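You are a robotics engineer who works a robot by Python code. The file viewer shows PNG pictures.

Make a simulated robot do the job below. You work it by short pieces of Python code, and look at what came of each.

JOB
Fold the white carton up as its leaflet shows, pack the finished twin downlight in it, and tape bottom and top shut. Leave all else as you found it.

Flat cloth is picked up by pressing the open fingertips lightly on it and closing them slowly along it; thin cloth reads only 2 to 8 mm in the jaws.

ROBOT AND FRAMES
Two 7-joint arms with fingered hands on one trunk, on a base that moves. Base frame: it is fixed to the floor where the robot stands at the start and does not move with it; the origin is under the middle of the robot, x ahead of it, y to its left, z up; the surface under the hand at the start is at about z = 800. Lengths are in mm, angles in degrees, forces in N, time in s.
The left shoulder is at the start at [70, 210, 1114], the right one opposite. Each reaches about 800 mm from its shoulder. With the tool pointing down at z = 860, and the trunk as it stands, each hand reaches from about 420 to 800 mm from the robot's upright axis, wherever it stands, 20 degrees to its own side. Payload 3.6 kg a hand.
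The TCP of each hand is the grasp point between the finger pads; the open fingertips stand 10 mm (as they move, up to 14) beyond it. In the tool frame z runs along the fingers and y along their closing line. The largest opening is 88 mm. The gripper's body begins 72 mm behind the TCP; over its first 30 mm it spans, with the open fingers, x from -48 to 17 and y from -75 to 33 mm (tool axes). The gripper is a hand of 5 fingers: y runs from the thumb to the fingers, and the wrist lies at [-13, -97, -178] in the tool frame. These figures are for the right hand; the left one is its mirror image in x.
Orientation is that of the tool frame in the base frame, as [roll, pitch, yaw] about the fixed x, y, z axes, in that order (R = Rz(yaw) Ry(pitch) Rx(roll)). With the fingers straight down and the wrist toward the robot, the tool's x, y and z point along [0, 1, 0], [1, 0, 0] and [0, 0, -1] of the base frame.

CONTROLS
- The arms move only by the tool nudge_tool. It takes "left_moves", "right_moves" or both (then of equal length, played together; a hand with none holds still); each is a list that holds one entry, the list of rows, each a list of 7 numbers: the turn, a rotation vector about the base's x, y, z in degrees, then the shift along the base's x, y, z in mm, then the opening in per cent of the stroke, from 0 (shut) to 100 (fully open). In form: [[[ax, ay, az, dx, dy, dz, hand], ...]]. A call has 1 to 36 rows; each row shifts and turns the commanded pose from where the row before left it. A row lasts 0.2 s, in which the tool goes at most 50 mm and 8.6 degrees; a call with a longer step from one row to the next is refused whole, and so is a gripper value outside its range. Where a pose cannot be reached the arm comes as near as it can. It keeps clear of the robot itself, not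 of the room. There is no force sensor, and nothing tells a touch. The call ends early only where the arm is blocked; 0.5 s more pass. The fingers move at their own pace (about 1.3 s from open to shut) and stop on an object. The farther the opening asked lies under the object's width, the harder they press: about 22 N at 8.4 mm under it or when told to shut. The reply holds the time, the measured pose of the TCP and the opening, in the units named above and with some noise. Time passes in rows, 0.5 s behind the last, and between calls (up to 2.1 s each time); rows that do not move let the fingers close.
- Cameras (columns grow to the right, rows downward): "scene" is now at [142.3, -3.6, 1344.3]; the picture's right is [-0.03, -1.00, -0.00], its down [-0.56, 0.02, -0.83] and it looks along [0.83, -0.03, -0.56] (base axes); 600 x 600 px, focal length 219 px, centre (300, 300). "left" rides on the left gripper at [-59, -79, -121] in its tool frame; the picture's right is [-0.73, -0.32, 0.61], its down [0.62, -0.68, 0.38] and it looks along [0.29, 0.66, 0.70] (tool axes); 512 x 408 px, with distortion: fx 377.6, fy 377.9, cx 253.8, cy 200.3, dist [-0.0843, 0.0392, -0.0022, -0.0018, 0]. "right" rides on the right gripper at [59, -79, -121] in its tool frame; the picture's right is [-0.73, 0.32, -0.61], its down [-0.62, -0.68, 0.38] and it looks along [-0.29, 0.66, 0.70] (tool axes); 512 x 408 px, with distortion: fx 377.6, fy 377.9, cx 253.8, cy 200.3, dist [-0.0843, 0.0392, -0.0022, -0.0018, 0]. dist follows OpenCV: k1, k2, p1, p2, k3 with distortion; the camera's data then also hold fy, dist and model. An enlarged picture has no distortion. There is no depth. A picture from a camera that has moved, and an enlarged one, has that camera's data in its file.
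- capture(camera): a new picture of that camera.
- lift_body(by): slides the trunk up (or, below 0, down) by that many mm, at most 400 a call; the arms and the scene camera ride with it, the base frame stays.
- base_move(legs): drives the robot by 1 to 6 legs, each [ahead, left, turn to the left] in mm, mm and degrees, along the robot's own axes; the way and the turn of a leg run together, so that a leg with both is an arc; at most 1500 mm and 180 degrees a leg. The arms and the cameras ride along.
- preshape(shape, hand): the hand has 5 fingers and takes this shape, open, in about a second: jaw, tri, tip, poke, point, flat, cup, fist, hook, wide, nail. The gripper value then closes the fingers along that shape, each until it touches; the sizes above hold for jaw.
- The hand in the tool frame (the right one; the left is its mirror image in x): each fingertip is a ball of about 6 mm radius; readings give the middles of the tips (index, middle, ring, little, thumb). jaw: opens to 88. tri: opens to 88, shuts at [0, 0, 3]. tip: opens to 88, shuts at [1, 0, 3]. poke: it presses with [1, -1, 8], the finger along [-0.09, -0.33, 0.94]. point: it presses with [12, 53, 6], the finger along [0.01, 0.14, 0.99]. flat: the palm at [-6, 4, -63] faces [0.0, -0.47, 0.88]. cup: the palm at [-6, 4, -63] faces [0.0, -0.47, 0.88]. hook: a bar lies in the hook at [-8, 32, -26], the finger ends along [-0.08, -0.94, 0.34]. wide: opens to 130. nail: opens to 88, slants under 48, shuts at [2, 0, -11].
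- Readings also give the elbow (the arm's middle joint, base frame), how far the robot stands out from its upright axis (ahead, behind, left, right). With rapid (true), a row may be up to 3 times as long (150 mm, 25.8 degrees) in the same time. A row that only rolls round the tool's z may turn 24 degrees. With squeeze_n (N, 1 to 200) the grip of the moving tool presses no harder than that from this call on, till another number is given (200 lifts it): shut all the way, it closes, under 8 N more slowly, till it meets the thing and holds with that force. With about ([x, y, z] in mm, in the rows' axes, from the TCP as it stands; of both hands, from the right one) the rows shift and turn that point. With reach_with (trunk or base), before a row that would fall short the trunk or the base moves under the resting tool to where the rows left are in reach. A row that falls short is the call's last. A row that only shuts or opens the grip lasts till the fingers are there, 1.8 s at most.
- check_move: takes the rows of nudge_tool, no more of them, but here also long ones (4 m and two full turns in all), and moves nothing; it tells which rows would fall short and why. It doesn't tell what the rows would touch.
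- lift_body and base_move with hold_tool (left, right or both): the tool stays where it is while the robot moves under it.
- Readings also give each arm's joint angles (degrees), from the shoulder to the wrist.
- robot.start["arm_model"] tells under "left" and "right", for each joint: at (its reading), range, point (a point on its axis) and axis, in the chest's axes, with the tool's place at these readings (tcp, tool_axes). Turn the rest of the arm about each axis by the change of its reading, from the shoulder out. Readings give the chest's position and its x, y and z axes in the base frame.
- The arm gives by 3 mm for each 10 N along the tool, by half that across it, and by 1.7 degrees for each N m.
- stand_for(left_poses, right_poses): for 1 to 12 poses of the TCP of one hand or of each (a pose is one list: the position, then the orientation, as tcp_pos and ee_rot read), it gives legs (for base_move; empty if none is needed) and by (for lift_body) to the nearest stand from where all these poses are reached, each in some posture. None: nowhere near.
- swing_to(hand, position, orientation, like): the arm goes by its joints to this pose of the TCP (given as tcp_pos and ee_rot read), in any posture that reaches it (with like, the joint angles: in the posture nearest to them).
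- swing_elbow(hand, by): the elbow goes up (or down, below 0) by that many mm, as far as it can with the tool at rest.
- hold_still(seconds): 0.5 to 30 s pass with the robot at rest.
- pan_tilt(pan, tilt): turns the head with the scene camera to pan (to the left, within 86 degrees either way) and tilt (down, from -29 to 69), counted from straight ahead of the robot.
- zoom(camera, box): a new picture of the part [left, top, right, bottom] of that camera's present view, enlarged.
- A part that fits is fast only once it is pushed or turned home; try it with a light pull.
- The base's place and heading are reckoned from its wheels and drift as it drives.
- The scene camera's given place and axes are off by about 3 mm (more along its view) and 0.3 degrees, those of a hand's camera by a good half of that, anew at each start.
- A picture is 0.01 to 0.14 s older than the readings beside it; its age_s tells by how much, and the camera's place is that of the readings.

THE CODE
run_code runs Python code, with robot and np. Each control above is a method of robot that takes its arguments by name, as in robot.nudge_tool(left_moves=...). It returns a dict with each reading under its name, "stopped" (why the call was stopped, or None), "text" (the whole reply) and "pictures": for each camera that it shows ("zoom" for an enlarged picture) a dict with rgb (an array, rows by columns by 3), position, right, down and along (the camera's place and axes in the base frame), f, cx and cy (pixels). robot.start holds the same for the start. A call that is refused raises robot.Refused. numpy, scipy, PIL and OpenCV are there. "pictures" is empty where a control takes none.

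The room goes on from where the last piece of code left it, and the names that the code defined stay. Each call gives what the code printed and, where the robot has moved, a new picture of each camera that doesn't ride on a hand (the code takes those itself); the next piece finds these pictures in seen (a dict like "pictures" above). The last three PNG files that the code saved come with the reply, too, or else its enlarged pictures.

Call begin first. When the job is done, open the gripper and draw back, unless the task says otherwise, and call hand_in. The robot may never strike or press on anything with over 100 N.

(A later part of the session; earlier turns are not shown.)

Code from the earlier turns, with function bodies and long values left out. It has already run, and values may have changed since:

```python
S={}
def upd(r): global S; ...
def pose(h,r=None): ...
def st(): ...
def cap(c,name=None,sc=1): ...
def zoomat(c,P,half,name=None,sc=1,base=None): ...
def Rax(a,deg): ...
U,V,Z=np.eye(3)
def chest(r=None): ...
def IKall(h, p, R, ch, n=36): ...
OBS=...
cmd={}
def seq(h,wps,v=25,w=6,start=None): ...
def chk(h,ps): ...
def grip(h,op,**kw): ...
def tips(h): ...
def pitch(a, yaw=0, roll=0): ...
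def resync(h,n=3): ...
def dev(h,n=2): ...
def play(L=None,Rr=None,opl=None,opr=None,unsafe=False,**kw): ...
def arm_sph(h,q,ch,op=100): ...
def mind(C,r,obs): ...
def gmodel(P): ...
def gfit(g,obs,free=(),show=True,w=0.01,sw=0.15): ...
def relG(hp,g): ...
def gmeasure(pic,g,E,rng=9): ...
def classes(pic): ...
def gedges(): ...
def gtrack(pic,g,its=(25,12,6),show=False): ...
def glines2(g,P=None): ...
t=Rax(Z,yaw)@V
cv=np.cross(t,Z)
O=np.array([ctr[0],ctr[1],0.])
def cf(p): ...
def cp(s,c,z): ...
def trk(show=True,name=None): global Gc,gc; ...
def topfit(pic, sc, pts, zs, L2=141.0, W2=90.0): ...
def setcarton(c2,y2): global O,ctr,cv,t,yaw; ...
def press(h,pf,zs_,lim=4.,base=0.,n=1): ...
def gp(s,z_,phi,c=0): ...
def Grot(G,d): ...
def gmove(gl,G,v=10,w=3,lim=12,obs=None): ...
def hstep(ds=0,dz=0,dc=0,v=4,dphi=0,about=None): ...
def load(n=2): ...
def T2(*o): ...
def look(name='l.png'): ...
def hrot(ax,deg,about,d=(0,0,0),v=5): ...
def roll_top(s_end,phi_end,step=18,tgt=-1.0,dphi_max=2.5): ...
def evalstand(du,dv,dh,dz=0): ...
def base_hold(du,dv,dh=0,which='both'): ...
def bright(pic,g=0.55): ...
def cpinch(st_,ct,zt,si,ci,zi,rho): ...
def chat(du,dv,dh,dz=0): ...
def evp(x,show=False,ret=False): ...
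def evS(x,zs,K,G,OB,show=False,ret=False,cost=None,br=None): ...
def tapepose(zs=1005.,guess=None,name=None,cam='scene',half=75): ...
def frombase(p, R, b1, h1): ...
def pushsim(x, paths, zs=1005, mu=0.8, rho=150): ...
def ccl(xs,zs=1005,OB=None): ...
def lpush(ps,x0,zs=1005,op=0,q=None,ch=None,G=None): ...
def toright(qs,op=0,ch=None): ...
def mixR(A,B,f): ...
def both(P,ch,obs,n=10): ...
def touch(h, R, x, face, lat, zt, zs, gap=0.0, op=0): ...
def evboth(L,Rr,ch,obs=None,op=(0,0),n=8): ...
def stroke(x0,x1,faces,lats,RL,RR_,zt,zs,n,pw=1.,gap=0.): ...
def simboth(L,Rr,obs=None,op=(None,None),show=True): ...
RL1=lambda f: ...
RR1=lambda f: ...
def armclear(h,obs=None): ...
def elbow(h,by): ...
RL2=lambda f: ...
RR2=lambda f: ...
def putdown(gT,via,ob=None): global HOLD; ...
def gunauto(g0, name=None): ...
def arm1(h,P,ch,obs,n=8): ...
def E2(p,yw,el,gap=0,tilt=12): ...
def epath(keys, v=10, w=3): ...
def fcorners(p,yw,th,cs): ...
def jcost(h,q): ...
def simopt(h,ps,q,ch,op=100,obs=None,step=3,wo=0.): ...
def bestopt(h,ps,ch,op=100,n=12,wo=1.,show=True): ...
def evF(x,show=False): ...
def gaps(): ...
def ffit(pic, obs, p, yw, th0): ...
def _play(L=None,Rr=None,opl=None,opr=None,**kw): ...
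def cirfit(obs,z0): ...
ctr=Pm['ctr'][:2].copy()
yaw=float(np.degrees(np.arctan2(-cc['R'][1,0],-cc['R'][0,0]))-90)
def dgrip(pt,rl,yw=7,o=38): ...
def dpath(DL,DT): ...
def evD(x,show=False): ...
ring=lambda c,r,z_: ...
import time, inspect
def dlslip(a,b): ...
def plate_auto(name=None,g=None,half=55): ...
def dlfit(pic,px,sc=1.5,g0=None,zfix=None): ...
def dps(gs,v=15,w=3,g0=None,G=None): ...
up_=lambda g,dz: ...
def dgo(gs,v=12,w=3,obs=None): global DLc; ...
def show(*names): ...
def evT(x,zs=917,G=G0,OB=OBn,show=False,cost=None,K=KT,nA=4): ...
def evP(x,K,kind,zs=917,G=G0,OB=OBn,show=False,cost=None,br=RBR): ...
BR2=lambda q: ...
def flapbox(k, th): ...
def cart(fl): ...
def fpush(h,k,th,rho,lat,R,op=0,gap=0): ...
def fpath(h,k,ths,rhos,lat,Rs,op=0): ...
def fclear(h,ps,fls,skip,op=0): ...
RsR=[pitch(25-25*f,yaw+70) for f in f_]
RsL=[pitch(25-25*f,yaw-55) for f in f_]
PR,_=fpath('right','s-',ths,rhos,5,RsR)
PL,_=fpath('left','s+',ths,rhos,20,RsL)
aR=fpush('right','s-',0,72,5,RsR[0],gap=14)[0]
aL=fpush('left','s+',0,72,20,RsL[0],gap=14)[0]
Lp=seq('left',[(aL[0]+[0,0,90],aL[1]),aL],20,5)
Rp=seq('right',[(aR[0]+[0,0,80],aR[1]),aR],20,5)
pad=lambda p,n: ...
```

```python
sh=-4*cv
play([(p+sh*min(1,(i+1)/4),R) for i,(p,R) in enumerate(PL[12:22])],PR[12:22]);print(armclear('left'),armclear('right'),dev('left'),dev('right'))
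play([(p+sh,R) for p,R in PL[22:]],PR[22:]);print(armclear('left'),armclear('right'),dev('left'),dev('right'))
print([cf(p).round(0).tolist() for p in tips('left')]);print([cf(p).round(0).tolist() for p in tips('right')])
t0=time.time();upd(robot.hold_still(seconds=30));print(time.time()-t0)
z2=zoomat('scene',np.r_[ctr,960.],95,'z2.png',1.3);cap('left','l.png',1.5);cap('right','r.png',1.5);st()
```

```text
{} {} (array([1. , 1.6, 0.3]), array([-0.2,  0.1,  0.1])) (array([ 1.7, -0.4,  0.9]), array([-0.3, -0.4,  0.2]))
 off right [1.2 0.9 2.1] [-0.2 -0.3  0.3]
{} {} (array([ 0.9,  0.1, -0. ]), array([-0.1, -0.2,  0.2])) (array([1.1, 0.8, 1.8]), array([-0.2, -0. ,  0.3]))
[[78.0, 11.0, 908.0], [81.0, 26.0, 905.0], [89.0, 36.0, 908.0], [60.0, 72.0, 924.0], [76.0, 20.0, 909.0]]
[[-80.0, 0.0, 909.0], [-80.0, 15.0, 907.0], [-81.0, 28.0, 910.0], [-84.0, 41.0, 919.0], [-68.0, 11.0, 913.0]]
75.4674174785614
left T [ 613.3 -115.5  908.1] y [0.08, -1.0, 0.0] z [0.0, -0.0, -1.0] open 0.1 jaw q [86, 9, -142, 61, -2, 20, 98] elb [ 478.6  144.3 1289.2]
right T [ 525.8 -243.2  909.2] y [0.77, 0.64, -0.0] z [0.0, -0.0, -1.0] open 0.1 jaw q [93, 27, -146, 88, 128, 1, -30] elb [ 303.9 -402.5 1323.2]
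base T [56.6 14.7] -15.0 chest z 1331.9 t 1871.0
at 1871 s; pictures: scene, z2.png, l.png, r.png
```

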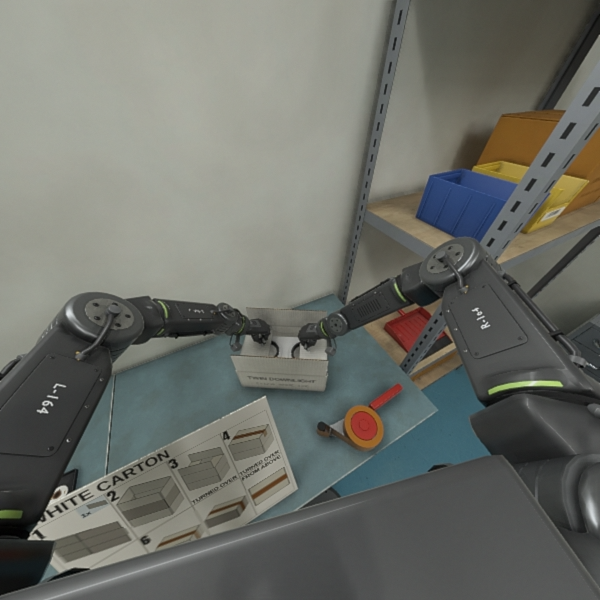

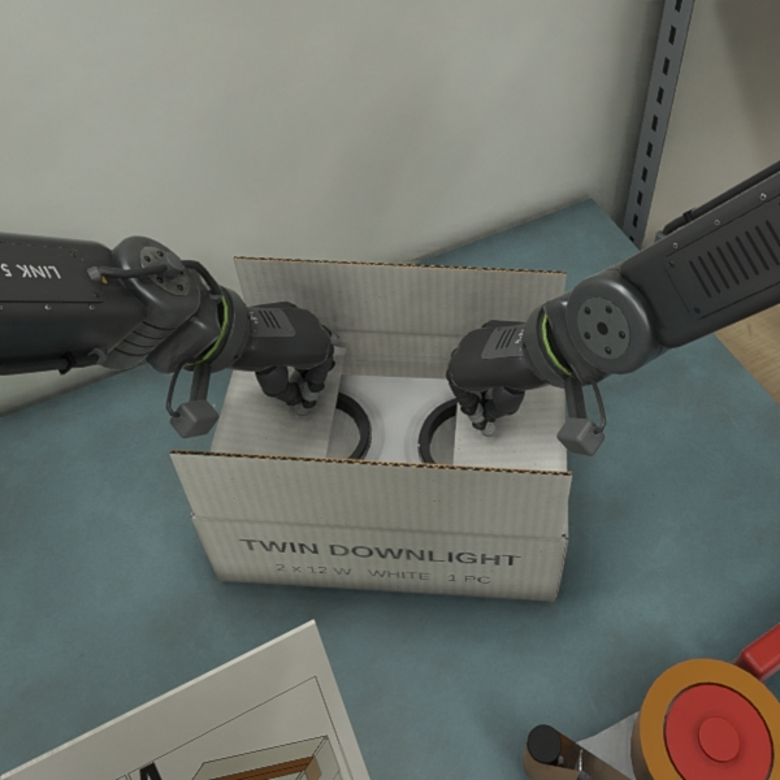

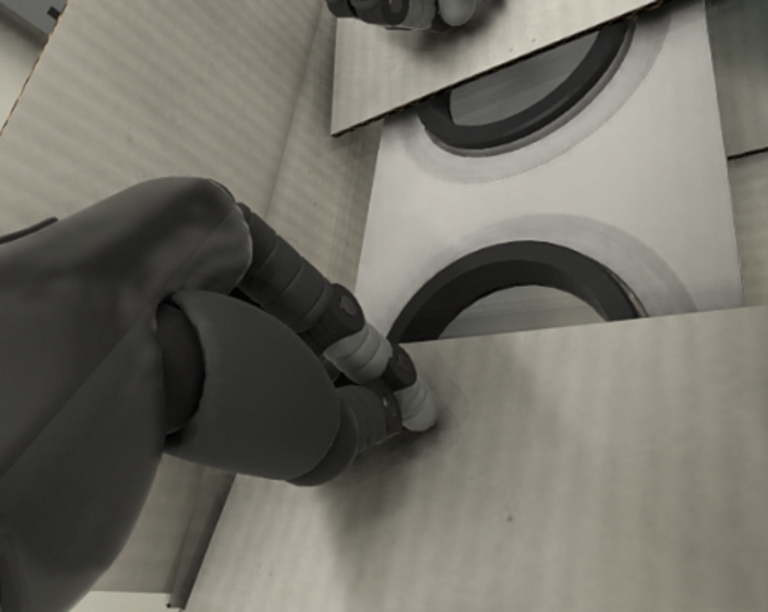

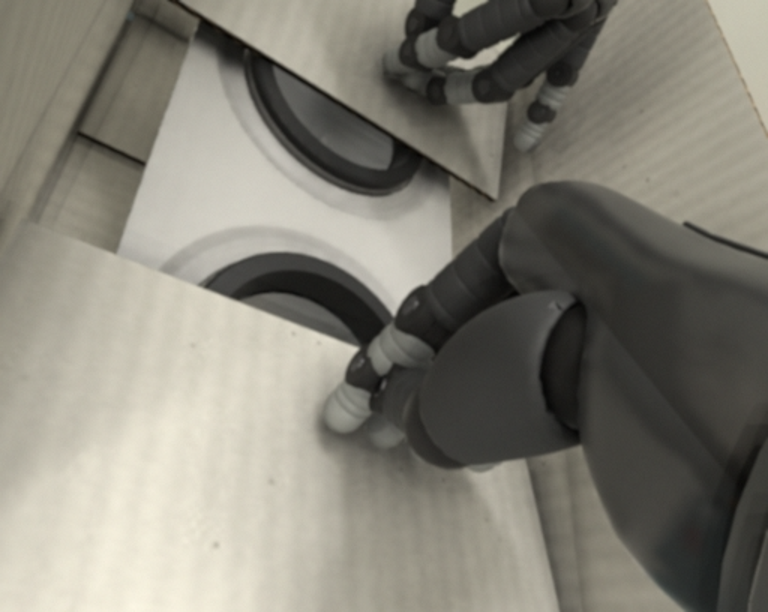

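```python
dl0=dev('left',3);dr0=dev('right',3)
play([(cmd['left'][0]-2*Z,cmd['left'][1])],[(cmd['right'][0]-3*Z,cmd['right'][1])]);print((dev('left',3)[0]-dl0[0]).round(1),(dev('right',3)[0]-dr0[0]).round(1))
upd(robot.hold_still(seconds=30));upd(robot.hold_still(seconds=30))
cap('left','l.png',1.5);cap('right','r.png',1.5);print(dev('left',3),dev('right',3))
```

```text
off right [2.3 0.6 3.6] [-0.2 -0.2  0.3]
[-0.  -0.1  1.6] [0.8 0.9 1.9]
(array([0.4, 0.2, 1.5]), array([ 0. , -0.3, -0. ])) (array([1.8, 0.8, 3.4]), array([-0.1, -0.2,  0.2]))
at 1941 s; pictures: scene, l.png, r.png
```

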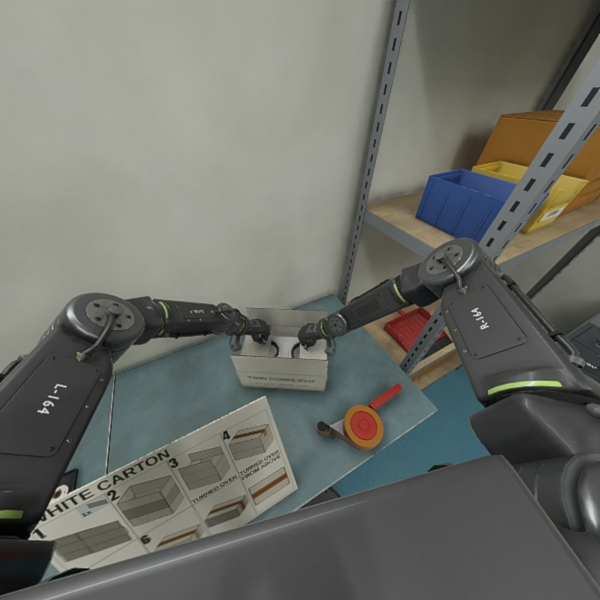

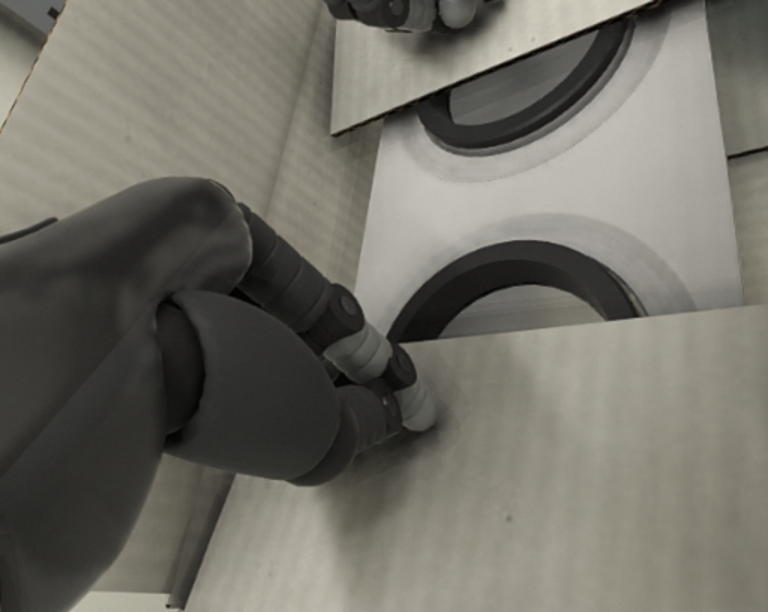

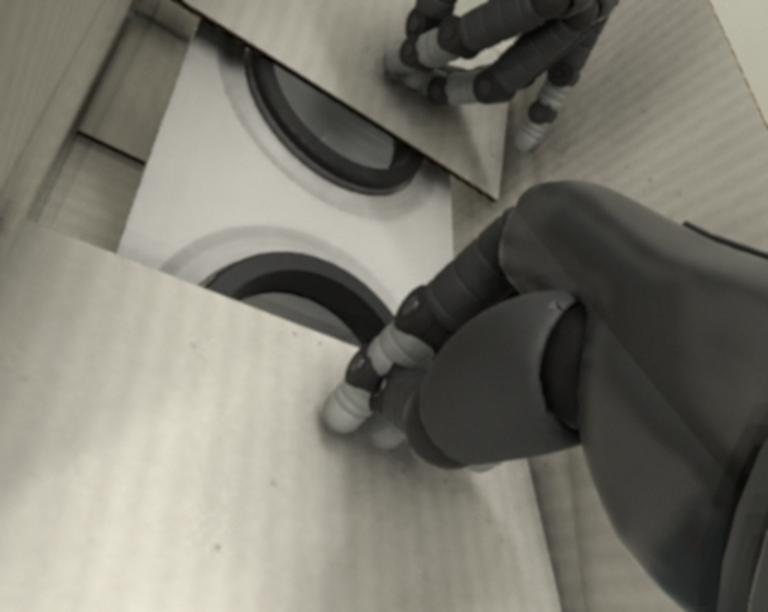

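```python
pL,RL_=cmd['left'];pR,RR_=cmd['right']
Lp=seq('left',[(pL+[0,0,50]+12*t,None)],6)+seq('left',[(pL+[0,0,140]+50*t,RsL[12])],20,start=(pL+[0,0,50]+12*t,RL_))
Rp=seq('right',[(pR+[0,0,50]-12*t,None)],6)+seq('right',[(pR+[0,0,140]-40*t,RsR[12])],20,start=(pR+[0,0,50]-12*t,RR_))
simboth(Lp,Rp)
play(Lp,Rp);st();print(armclear('left'),armclear('right'))
z2=zoomat('scene',np.r_[ctr,960.],80,'z2.png',1.5);cl=cap('left','l.png',1.5);cr=cap('right','r.png',1.5)
```

```text
left 14 rows; unreachable [] 0 | clear {} | q [99, 28, -133, 78, -1, 24, 92]
right 14 rows; unreachable [] 0 | clear {'shelf': (63, 'fa0', 11)} | q [101, 56, -129, 107, 107, -10, -23]
  jm (3, 3) (1, 3) mutual (94, 'k1', 'k1')
 off left [-19.3 -32.  -97.7] [13.   1.1  0. ]
 off right [  19.    27.3 -102.5] [-7.9  9.9  0.2]
!! ['right hand out of reach, approached as far as the arm can: row 8 (row 8: joint 3, 5 at its end (1 is at the shoulder); short by 7.0 mm and 1.0 degrees)']
Traceback (most recent call last):
  File "code339", line 5, in <module>
    play(Lp,Rp);st();print(armclear('left'),armclear('right'))
    ~~~~^^^^^^^
  File "code64", line 15, in play
    return _play(L,Rr,opl,opr,**kw)
RuntimeError: left is far off its aim
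at 1943 s; pictures: scene
```

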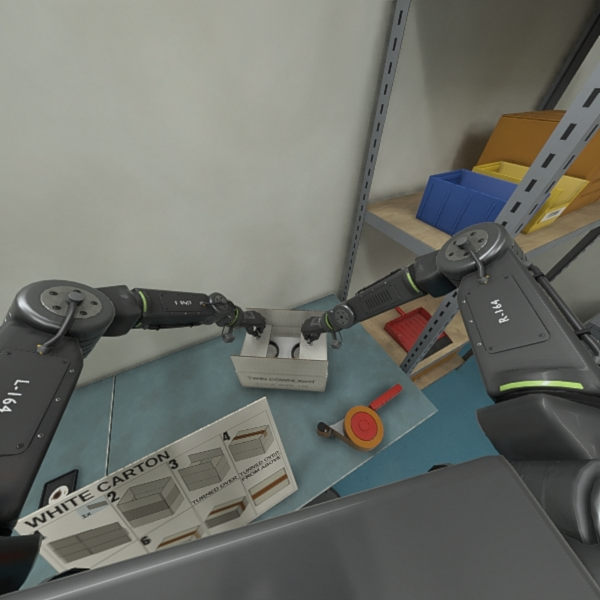

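```python
st();resync('left');resync('right')
for h in('right','left'):
    p,R=pose(h)
    for q,m,e in IKall(h,p,R,chest(),24):
        C,r,n=arm_sph(h,q,chest(),0)
        if abs(q[6])<125: print(h,q.round().astype(int).tolist(),round(m),e.round(),mind(C[22:],r[22:],OBS))
z2=zoomat('scene',np.r_[ctr,960.],80,'z2.png',1.5)
```

```text
left T [ 618.8 -104.6  948.5] y [0.08, -1.0, -0.0] z [-0.0, -0.0, -1.0] open 0.1 jaw q [92, 14, -138, 68, -15, 20, 109] elb [ 481.5  171.2 1318.8]
right T [ 523.  -250.   942.1] y [0.77, 0.64, 0.01] z [0.0, 0.01, -1.0] open 0.1 jaw q [99, 30, -147, 93, 127, 0, -28] elb [ 295.3 -413.9 1347.5]
base T [56.6 14.7] -15.0 chest z 1332.1 t 1943.0
right [98, 31, -146, 92, 104, -1, -6] 1 [ 296. -417. 1345.] (94.75081405447168, 'shelf')
right [89, 39, -130, 92, 86, -12, 2] 17 [ 269. -442. 1310.] (72.25575963971792, 'shelf')
right [77, 44, -111, 92, 80, -23, -3] 36 [ 242. -456. 1268.] (67.98380163763908, 'shelf')
right [62, 46, -90, 92, 74, -34, -8] 47 [ 217. -456. 1223.] (79.83466629322135, 'shelf')
right [48, 44, -69, 92, 69, -45, -13] 36 [ 196. -444. 1179.] (102.2803515723279, 'shelf')
right [35, 39, -50, 92, 62, -55, -19] 26 [ 180. -419. 1137.] (130.4910724267611, 'shelf')
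right [27, 31, -35, 92, 56, -64, -26] 17 [ 171. -385. 1100.] (158.97643034592687, 'shelf')
right [21, 22, -22, 92, 48, -73, -33] 8 [ 168. -342. 1072.] (140.9174280151788, 'roll2')
right [18, 11, -10, 92, 40, -81, -42] 0 [ 172. -294. 1055.] (121.14793164582977, 'roll2')
left [36, -1, -15, 66, -141, 80, 124] 1 [ 369.  133. 1099.] (-37.135451592372355, 'leaflet')
left [36, -1, -15, 66, 39, -80, -56] 1 [ 369.  133. 1099.] (-37.135451592372355, 'leaflet')
left [38, 6, -28, 66, 50, -74, -50] 7 [ 387.  163. 1108.] (-25.186886248289674, 'leaflet')
left [43, 13, -41, 66, 60, -67, -45] 14 [ 406.  188. 1125.] (-0.9679862998796409, 'leaflet')
left [49, 18, -56, 66, 71, -60, -41] 21 [ 426.  207. 1149.] (29.664360358145743, 'leaflet')
left [57, 22, -71, 66, 82, -51, -38] 30 [ 445.  218. 1179.] (64.46311425314747, 'leaflet')
left [65, 23, -87, 66, 94, -43, -38] 38 [ 461.  220. 1211.] (100.69778109918732, 'leaflet')
left [74, 23, -103, 66, 109, -35, -41] 44 [ 473.  214. 1245.] (136.02043868957466, 'leaflet')
left [82, 20, -119, 66, 128, -27, -48] 28 [ 481.  199. 1277.] (146.1671573964655, 'leaflet')
left [89, 15, -133, 66, -25, 22, 116] 14 [ 485.  177. 1306.] (146.24571986982767, 'leaflet')
left [89, 15, -133, 66, 155, -22, -64] 9 [ 485.  177. 1306.] (146.1455920264044, 'leaflet')
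at 1946 s; pictures: scene, z2.png
```

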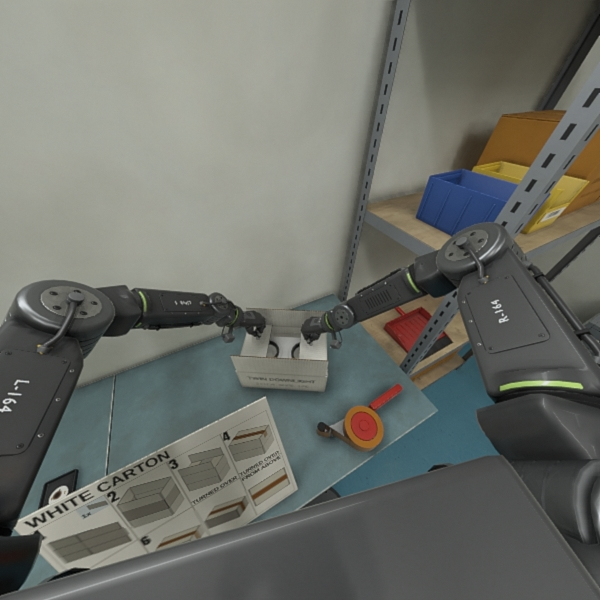

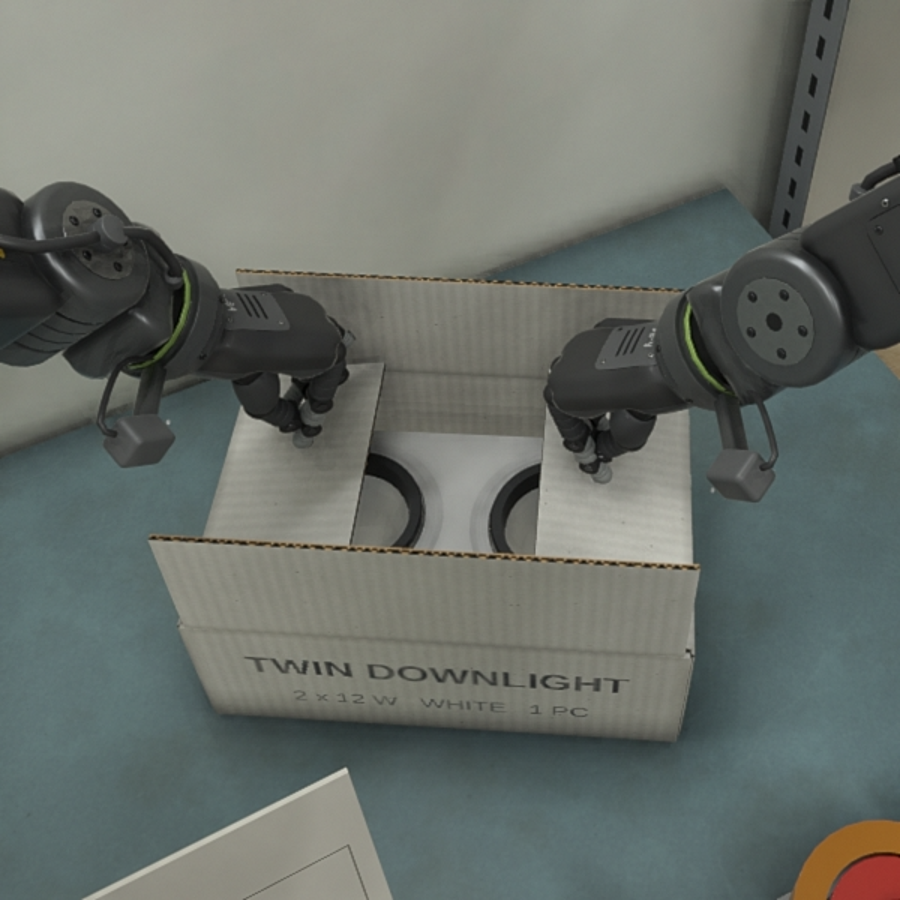

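```python
elbow('right',-110);resync('right');st()
pL,RL_=cmd['left'];pR,RR_=cmd['right']
Lp=seq('left',[(pL+[0,0,110]+40*t,RsL[12])],20);Rp=seq('right',[(pR+[0,0,110]-30*t,RsR[12])],20)
simboth(Lp,Rp);print(chk('left',Lp)[:60],chk('right',Rp)[:60])
play(Lp,Rp);st();print(armclear('left'),armclear('right'))
z2=zoomat('scene',np.r_[ctr,960.],80,'z2.png',1.5);cl=cap('left','l.png',1.5);cr=cap('right','r.png',1.5)
```

```text
right q [66, 46, -96, 93, 75, -31, -6] {'shelf': (76, 'fa0')}
left T [ 619.1 -105.9  949.1] y [0.08, -1.0, -0.0] z [-0.0, -0.0, -1.0] open 0.1 jaw q [92, 13, -139, 67, -13, 20, 108] elb [ 485.2  168.6 1318.3]
right T [ 523.1 -251.2  941.8] y [0.77, 0.64, 0.01] z [0.01, 0.01, -1.0] open 0.1 jaw q [66, 46, -96, 93, 75, -31, -6] elb [ 217.8 -461.  1234.4]
base T [56.6 14.7] -15.0 chest z 1332.0 t 1949.5
left 6 rows; unreachable [] 0 | clear {} | q [99, 31, -129, 79, -12, 25, 100]
right 6 rows; unreachable [] 0 | clear {} | q [71, 62, -90, 107, 88, -28, -15]
  jm (10, 3) (37, 4) mutual (129, 'k1', 'k1')
every row is in reach
left fingertips at the last pose, as n every row is in reach
right fingertips at the last pose, as 
left T [ 638.5  -72.1 1059.4] y [0.08, -0.97, 0.22] z [0.02, -0.22, -0.97] open 0.1 jaw q [99, 31, -129, 80, -12, 24, 101] elb [ 476.3  259.9 1359.9]
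right T [ 507.5 -276.5 1051.8] y [0.75, 0.62, 0.23] z [0.18, 0.14, -0.97] open 0.1 jaw q [69, 62, -88, 108, 86, -28, -14] elb [ 152.9 -497.4 1272.7]
base T [56.6 14.7] -15.0 chest z 1332.0 t 1951.8
{} {}
at 1952 s; pictures: scene, z2.png, l.png, r.png
```

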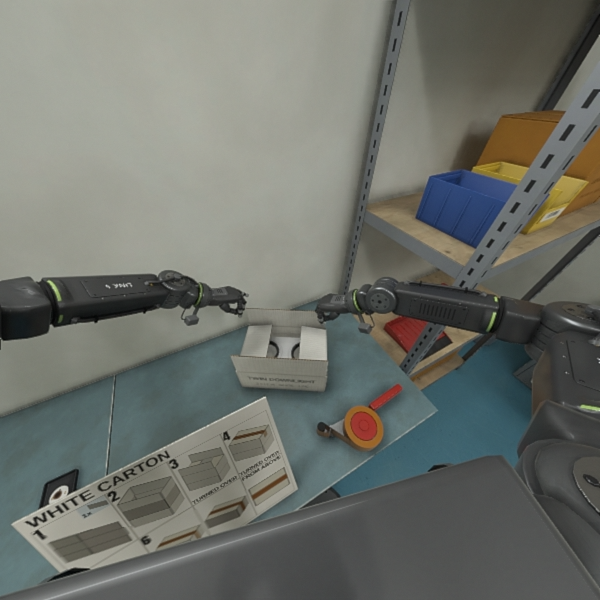

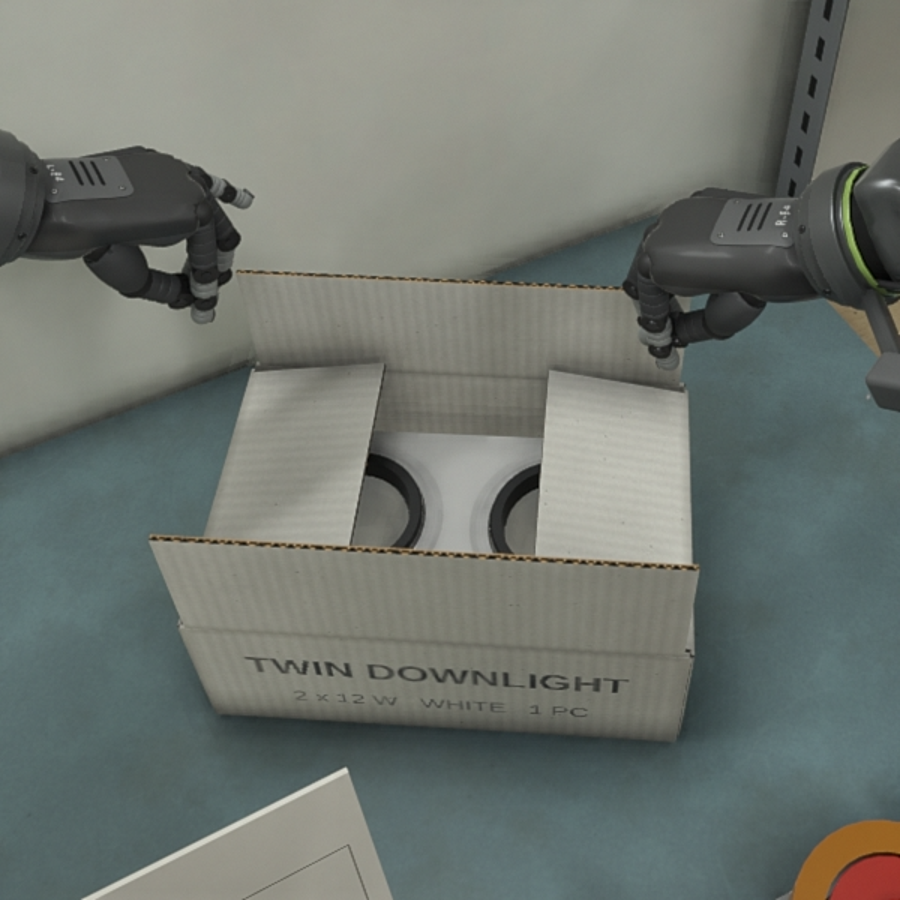

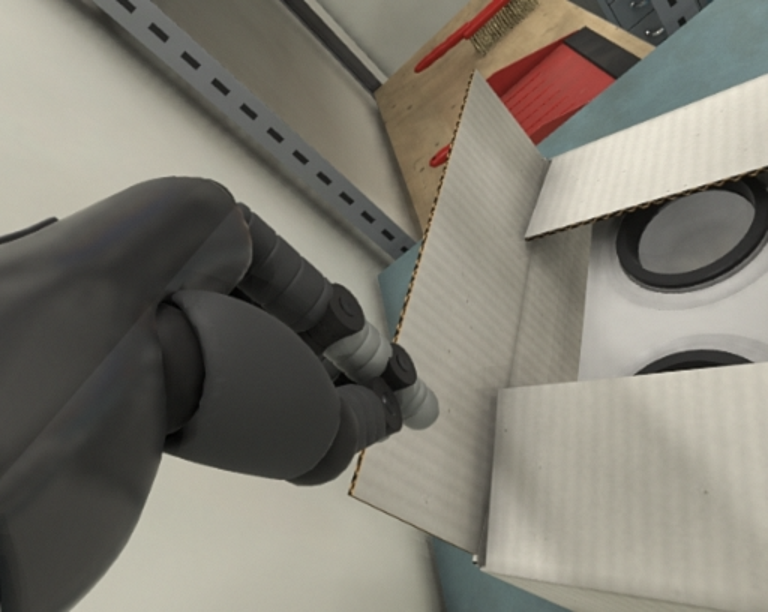

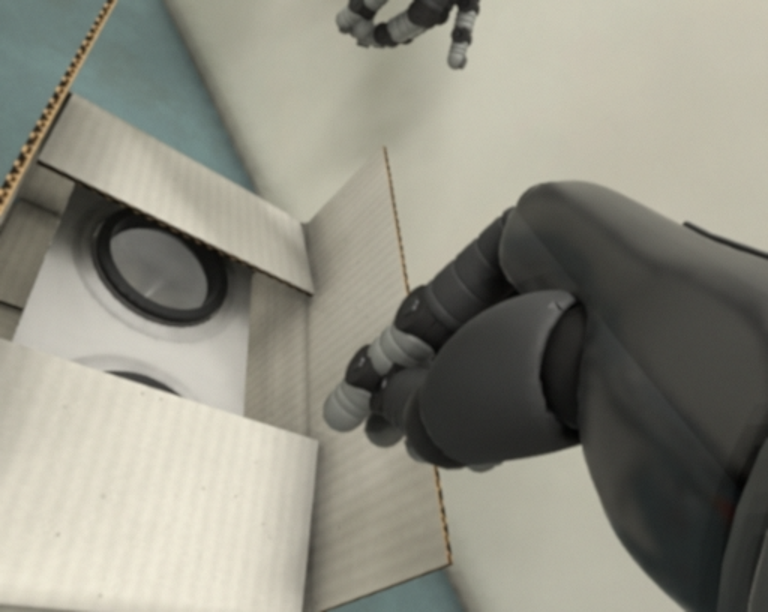

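```python
play(seq('left',[(cmd['left'][0]+[0,0,30],None)],15))
grip('left',100);print(np.round(S['left_fingertips']).tolist(),S['left_opening'])
upd(robot.preshape(shape='jaw',hand='left'));print(np.round(S['left_fingertips']).tolist(),S['left_opening'])
grip('left',0);print(np.round(S['left_fingertips']).tolist(),S['left_opening'])
N=20;ths=np.linspace(0,88,N);rhos=np.linspace(72,58,N);f_=np.linspace(0,1,N)
fls=[{'s+':85,'s-':85,'c+':a,'c-':a} for a in ths];ch=chest()
for h,k,opts in(('right','c-',[(30,-65,20,0),(50,-65,15,10)]),('left','c+',[(-40,70,-10,-10),(-60,70,0,-15),(-75,70,5,-15)])):
    for yw,lat,pt,rl in opts:
        Rs=[pitch(pt*(1-f)+5*f,yaw+yw,rl*(1-f)) for f in f_];ps,who=fpath(h,k,ths,rhos,lat,Rs)
        print(h,yw,lat,who[::4],fclear(h,ps,fls,('f'+k,)));bestopt(h,ps,ch,op=0,show=True)
```

```text
[[-5.0, 49.0, 2.0], [8.0, 50.0, 4.0], [23.0, 50.0, 0.0], [36.0, 48.0, -16.0], [0.0, -50.0, 1.0]] 83.0
[[-5.0, 49.0, 2.0], [8.0, 50.0, 4.0], [23.0, 50.0, 0.0], [36.0, 48.0, -16.0], [0.0, -50.0, 1.0]] 83.0
[[-6.0, -1.0, 2.0], [10.0, 0.0, 3.0], [23.0, 1.0, 0.0], [34.0, 5.0, -10.0], [1.0, 1.0, 0.0]] 0.0
right 30 -65 ['l', 'r', 'r', 'r', 'm'] (0, 'fs-', 'i', 19)
   right (24, [], 0, (12, 4), 'leaflet', (51, 'cam', 4)) [-20, -1, -17, 132, -6, -57, -2]
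   right (24, [], 0, (12, 4), 'leaflet', (51, 'cam', 4)) [8, 38, -51, 132, -14, -66, 54]
right 50 -65 ['l', 'l', 'r', 'r', 'r'] (0, 'fs-', 'm', 19)
   right (30, [], 0, (15, 4), 'leaflet', (104, 'cam', 19)) [47, 59, -87, 129, 10, -37, 66]
   right (24, [], 0, (12, 3), 'shelf', (80, 'fa0', 0)) [88, 49, -135, 129, -14, -38, 110]
left -40 70 ['th', 'th', 'th', 'th', 'th'] (0, 'fs+', 'm', 19)
left -60 70 ['th', 'th', 'th', 'th', 'th'] (-1, 'fs+', 'm', 19)
left -75 70 ['i', 'i', 'i', 'i', 'i'] (-1, 'fs+', 'm', 19)
at 1962 s; pictures: scene
```

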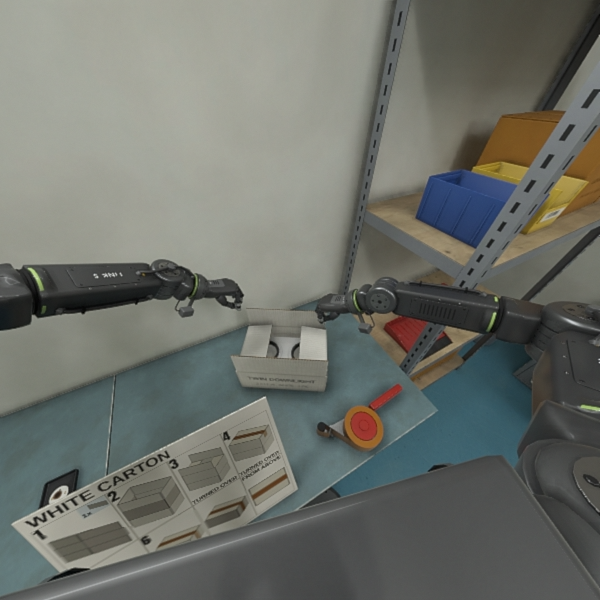

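```python
for h,k,opts in(('left','c-',[(-45,65,10,-15),(-60,65,10,-15),(-55,65,0,-25)]),('right','c+',[(50,-70,0,-10),(70,-70,5,-15),(70,-70,5,15)])):
    for yw,lat,pt,rl in opts:
        Rs=[pitch(pt*(1-f)+5*f,yaw+yw,rl*(1-f)) for f in f_];ps,who=fpath(h,k,ths,rhos,lat,Rs)
        print(h,yw,lat,rl,who[::4],fclear(h,ps,fls,('f'+k,'fs+','fs-')),'z.c %.2f'%(Rs[0][:,2]@cv));bestopt(h,ps,ch,op=0,show=True)
```

```text
left -45 65 -15 ['l', 'l', 'l', 'r', 'r'] (5, 'fc+', 'r', 18) z.c -0.06
   left (49, [], 0, (37, 4), 'leaflet', (49, 'cam', 0)) [61, 48, -90, 107, 87, -30, -10]
   left (2, [], 0, (1, 7), 'leaflet', (37, 'elbow', 19)) [58, 48, -85, 107, -94, 32, 170]
left -60 65 -15 ['l', 'l', 'r', 'r', 'r'] (3, 'fc+', 'r', 18) z.c -0.14
   left (66, [], 0, (42, 6), 'leaflet', (66, 'cam', 0)) [64, 45, -91, 100, 110, -38, -39]
   left (62, [], 0, (31, 7), 'leaflet', (66, 'cam', 0)) [66, 45, -93, 100, -69, 37, 141]
left -55 65 -25 ['pip3', 'l', 'l', 'r', 'r'] (4, 'fc+', 'r', 17) z.c -0.35
   left (70, [], 0, (35, 6), 'brace', (79, 'i', 0)) [67, 42, -93, 98, 109, -46, -24]
   left (46, [], 0, (23, 3), 'brace', (79, 'i', 0)) [89, 37, -124, 98, -41, 30, 138]
right 50 -70 -10 ['thIP', 'th', 'th', 'th', 'th'] (18, 'fc-', 'th', 18) z.c 0.13
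   right (70, [], 0, (35, 6), 'shelf', (80, 'fa0', 2)) [72, 37, -93, 83, 53, -42, 24]
   right (52, [], 0, (26, 3), 'shelf', (77, 'fa0', 4)) [90, 33, -121, 83, 58, -29, 39]
right 70 -70 -15 ['thIP', 'i', 'i', 'i', 'i'] (19, 'fc-', 'i', 18) z.c 0.27
   right (76, [], 0, (38, 6), 'shelf', (77, 'fa0', 0)) [66, 41, -86, 83, 65, -33, -11]
   right (46, [], 0, (23, 3), 'shelf', (68, 'fa0', 3)) [90, 36, -124, 83, 69, -14, 9]
right 70 -70 15 ['i', 'i', 'i', 'i', 'i'] (19, 'fc-', 'i', 18) z.c -0.21
   right (64, [], 0, (32, 6), 'shelf', (80, 'fa0', 4)) [70, 32, -89, 54, 126, -49, -49]
   right (30, [], 0, (15, 3), 'shelf', (67, 'fa0', 8)) [74, 32, -97, 54, -47, 47, 128]
at 1962 s; pictures: none, as the robot has not moved
```

```python
N=24;ths=np.linspace(0,84,N);f_=np.linspace(0,1,N)
fls=[{'s+':85,'s-':85,'c+':a,'c-':a} for a in ths]
RsL=[pitch(10-5*f,yaw-62,0) for f in f_];RsR=[pitch(5,yaw+68,8*(1-f)) for f in f_]
PL,wl=fpath('left','c-',ths,np.linspace(68,42,N),65,RsL);PR,wr=fpath('right','c+',ths,np.linspace(70,54,N),-70,RsR);print(wl[::4],wr[::4])
print(cf(PL[-1][0]),cf(PR[-1][0]))
aL=fpush('left','c-',0,68,65,RsL[0],gap=12)[0];aR=fpush('right','c+',0,70,-70,RsR[0],gap=12)[0]
ob=dict(OBS);ob.update(cart({'s+':82,'s-':82,'c+':0,'c-':0}))
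Lp=seq('left',[(aL[0]+[0,0,80],aL[1]),aL],20,5);Rp=seq('right',[(aR[0]+[0,0,80],aR[1]),aR],20,5)
simboth(Lp,Rp,obs=ob);n=max(len(Lp),len(Rp));simboth(pad(Lp,n)+PL,pad(Rp,n)+PR)
print(chk('left',Lp+PL)[:150]);print(chk('right',Rp+PR)[:150])
```

```text
['l', 'l', 'l', 'r', 'r', 'r'] ['i', 'i', 'i', 'i', 'i', 'i']
[ 65.2 -46.8 932. ] [-70.2  34.5 931.5]
left 13 rows; unreachable [] 0 | clear {'leaflet': (24, 'cam', 12), 'fs+': (66, 'r', 12), 'fc-': (12, 'l', 12)} | q [98, 36, -139, 112, -21, 0, 99]
right 10 rows; unreachable [] 0 | clear {'shelf': (60, 'fa0', 3), 'fs-': (60, 'i', 9), 'fc+': (12, 'i', 8), 'w3': (68, 'th', 9)} | q [67, 34, -82, 60, 110, -45, -41]
  jm (4, 3) (32, 6) mutual (178, 'pip2', 'pp1')
left 37 rows; unreachable [] 0 | clear {'leaflet': (24, 'cam', 12)} | q [88, 22, -133, 82, -19, 14, 100]
right 37 rows; unreachable [] 0 | clear {'shelf': (60, 'fa0', 3)} | q [65, 42, -95, 85, 81, -25, -12]
  jm (4, 3) (32, 6) mutual (105, 'pip2', 'pip1')
every row is in reach
left fingertips at the last pose, as now bent (base frame): [[555.0, 2.0, 931.0], [571.0, 2.0, 930.0], [584.0, 2.0, 933.0], [596
every row is in reach
right fingertips at the last pose, as now bent (base frame): [[581.0, -154.0, 930.0], [594.0, -160.0, 929.0], [606.0, -167.0, 93
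at 1962 s; pictures: scene
```

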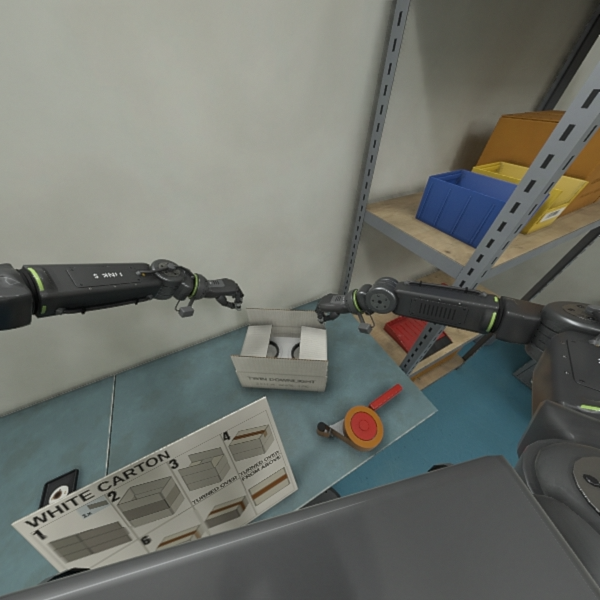

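```python
RsL=[pitch(8-3*f,yaw-68,-8*(1-f)) for f in f_]
PL,wl=fpath('left','c-',ths,np.linspace(68,42,N),65,RsL);aL=fpush('left','c-',0,68,65,RsL[0],gap=10)[0]
Lp=seq('left',[(aL[0]+[0,0,80],aL[1]),aL],20,5);Rp=seq('right',[(aR[0]+[0,0,80],aR[1]),aR],20,5)
simboth(Lp,Rp,obs=ob);print(chk('left',Lp+PL)[:50])
play(Lp[:-4],Rp[:-4]);print(armclear('left'),armclear('right'))
play(seq('left',[aL],20,5),seq('right',[aR],20,5));st();print(armclear('left'),armclear('right'))
z2=zoomat('scene',np.r_[ctr,960.],95,'z2.png',1.5)
```

```text
left 13 rows; unreachable [] 0 | clear {'leaflet': (53, 'cam', 12), 'fs+': (63, 'r', 12), 'fc-': (10, 'l', 12), 'w4': (68, 'r', 12)} | q [97, 34, -137, 104, -18, 17, 98]
right 10 rows; unreachable [] 0 | clear {'shelf': (60, 'fa0', 3), 'fs-': (60, 'i', 9), 'fc+': (12, 'i', 8), 'w3': (68, 'th', 9)} | q [67, 34, -82, 60, 110, -45, -41]
  jm (7, 3) (32, 6) mutual (178, 'pip2', 'pp1')
every row is in reach
left fingertips at the last 
{'leaflet': (79, 'i')} {'shelf': (67, 'fa0')}
left T [469.7 -46.9 986.1] y [-0.15, -0.98, 0.14] z [-0.16, -0.11, -0.98] open 0.0 jaw q [98, 33, -137, 104, -17, 16, 98] elb [ 476.3  276.8 1349.3]
right T [ 618.1 -291.1  987.7] y [0.79, 0.6, 0.09] z [-0.02, 0.16, -0.99] open 0.1 jaw q [67, 35, -82, 62, 110, -44, -41] elb [ 265.8 -420.1 1231.2]
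base T [56.6 14.7] -15.0 chest z 1331.9 t 1967.1
{'leaflet': (53, 'cam'), 'brace': (77, 'i')} {}
at 1967 s; pictures: scene, z2.png
```

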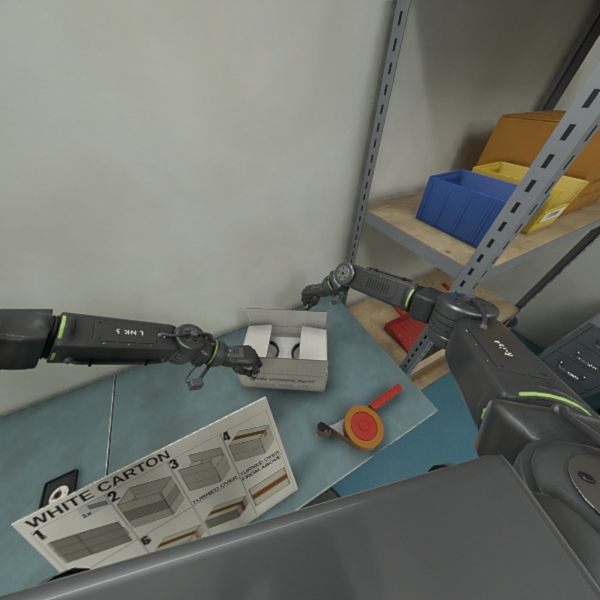

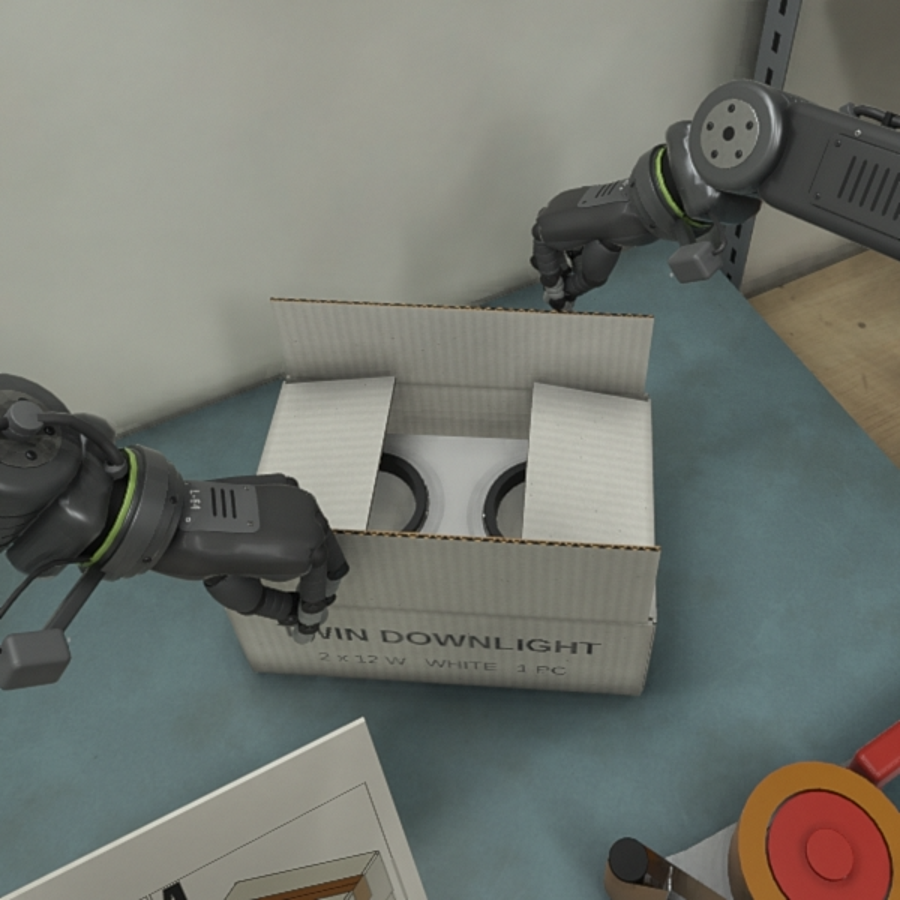

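```python
dl0=dev('left');dr0=dev('right')
def dd(): 
    a=dev('left');b=dev('right');return cf(a[0]-dl0[0]+O).round(1).tolist(),(a[1]-dl0[1]).round(1).tolist(),cf(b[0]-dr0[0]+O).round(1).tolist(),(b[1]-dr0[1]).round(1).tolist()
play(seq('left',[PL[0]],6)+PL[1:6],seq('right',[PR[0]],6)+PR[1:6]);print(dd())
z1=zoomat('scene',np.r_[ctr,940.],85,'z1.png',1.3)
play(PL[6:11],PR[6:11]);print(dd())
z2=zoomat('scene',np.r_[ctr,940.],85,'z2.png',1.3)
```

```text
off right [ 0.8 -2.   2. ] [-0.2 -0.1 -0.1]
([1.1, 0.0, 1.1], [-0.6, -0.3, 0.1], [-0.7, 2.4, 2.7], [-0.3, -0.1, -0.1])
 off left [-1.6  3.5  6.6] [-1.1 -1.1  0.9]
 off right [ 1.5 -7.3  7.9] [-0.5 -0.1  0.3]
([3.3, -2.5, 6.7], [-1.1, -1.2, 1.1], [-5.4, 4.0, 8.2], [-0.4, -0.2, 0.2])
at 1981 s; pictures: scene, z1.png, z2.png
```

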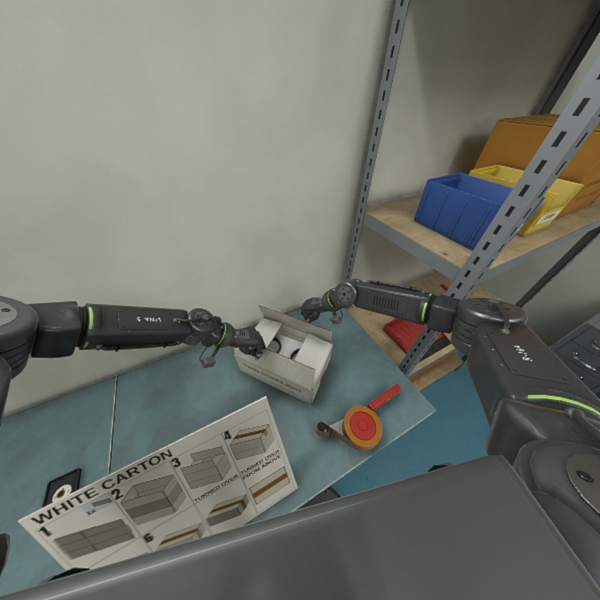

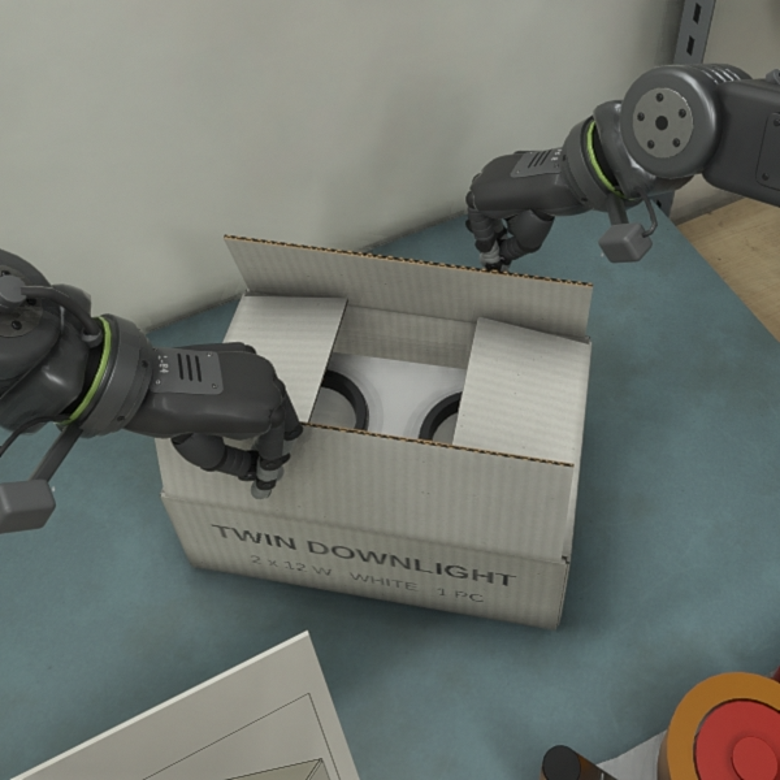

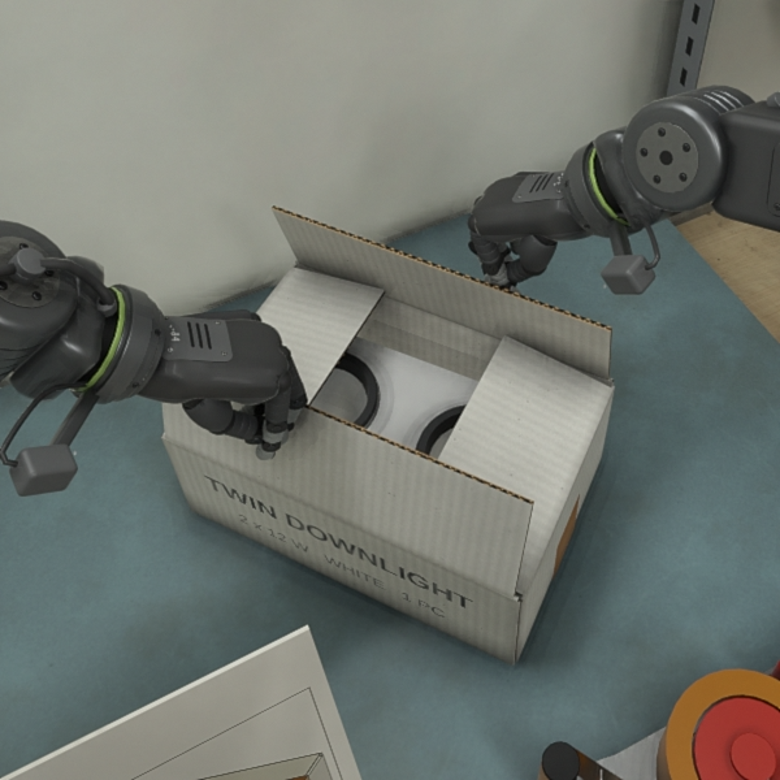

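```python
pL,RL_=cmd['left'];pR,RR_=cmd['right']
nL=Rax(Z,-25)@(-cv);nR=-nL
play(seq('left',[(pL+[0,0,8]+8*nL,None)],4),seq('right',[(pR+[0,0,9]+9*nR,None)],4));print(dd())
play(seq('left',[(pL+[0,0,16]+22*nL,None),(pL+[0,0,75]+24*nL,None)],8),seq('right',[(pR+[0,0,17]+24*nR,None),(pR+[0,0,75]+26*nR,None)],8));print(dd());st()
z2=zoomat('scene',np.r_[ctr,930.],75,'z2.png',1.5);cl=cap('left','l.png',1.5);cr=cap('right','r.png',1.5)
```

```text
([3.2, 0.7, 0.9], [-0.4, -0.1, 0.4], [-1.3, 0.9, 0.6], [0.0, 0.1, 0.0])
([0.8, 0.1, 1.5], [-0.1, 0.0, 0.2], [-0.5, 0.5, 1.3], [0.0, 0.1, -0.1])
left T [ 512.8  -59.7 1057.3] y [-0.15, -0.98, 0.12] z [-0.1, -0.1, -0.99] open 0.0 jaw q [108, 32, -136, 102, -20, 22, 106] elb [ 469.4  269.5 1400.5]
right T [ 587.3 -286.  1050.4] y [0.79, 0.6, 0.09] z [0.02, 0.12, -0.99] open 0.1 jaw q [74, 45, -87, 82, 100, -42, -24] elb [ 235.6 -456.  1273. ]
base T [56.6 14.7] -15.0 chest z 1337.3 t 1988.7
at 1989 s; pictures: scene, z2.png, l.png, r.png
```

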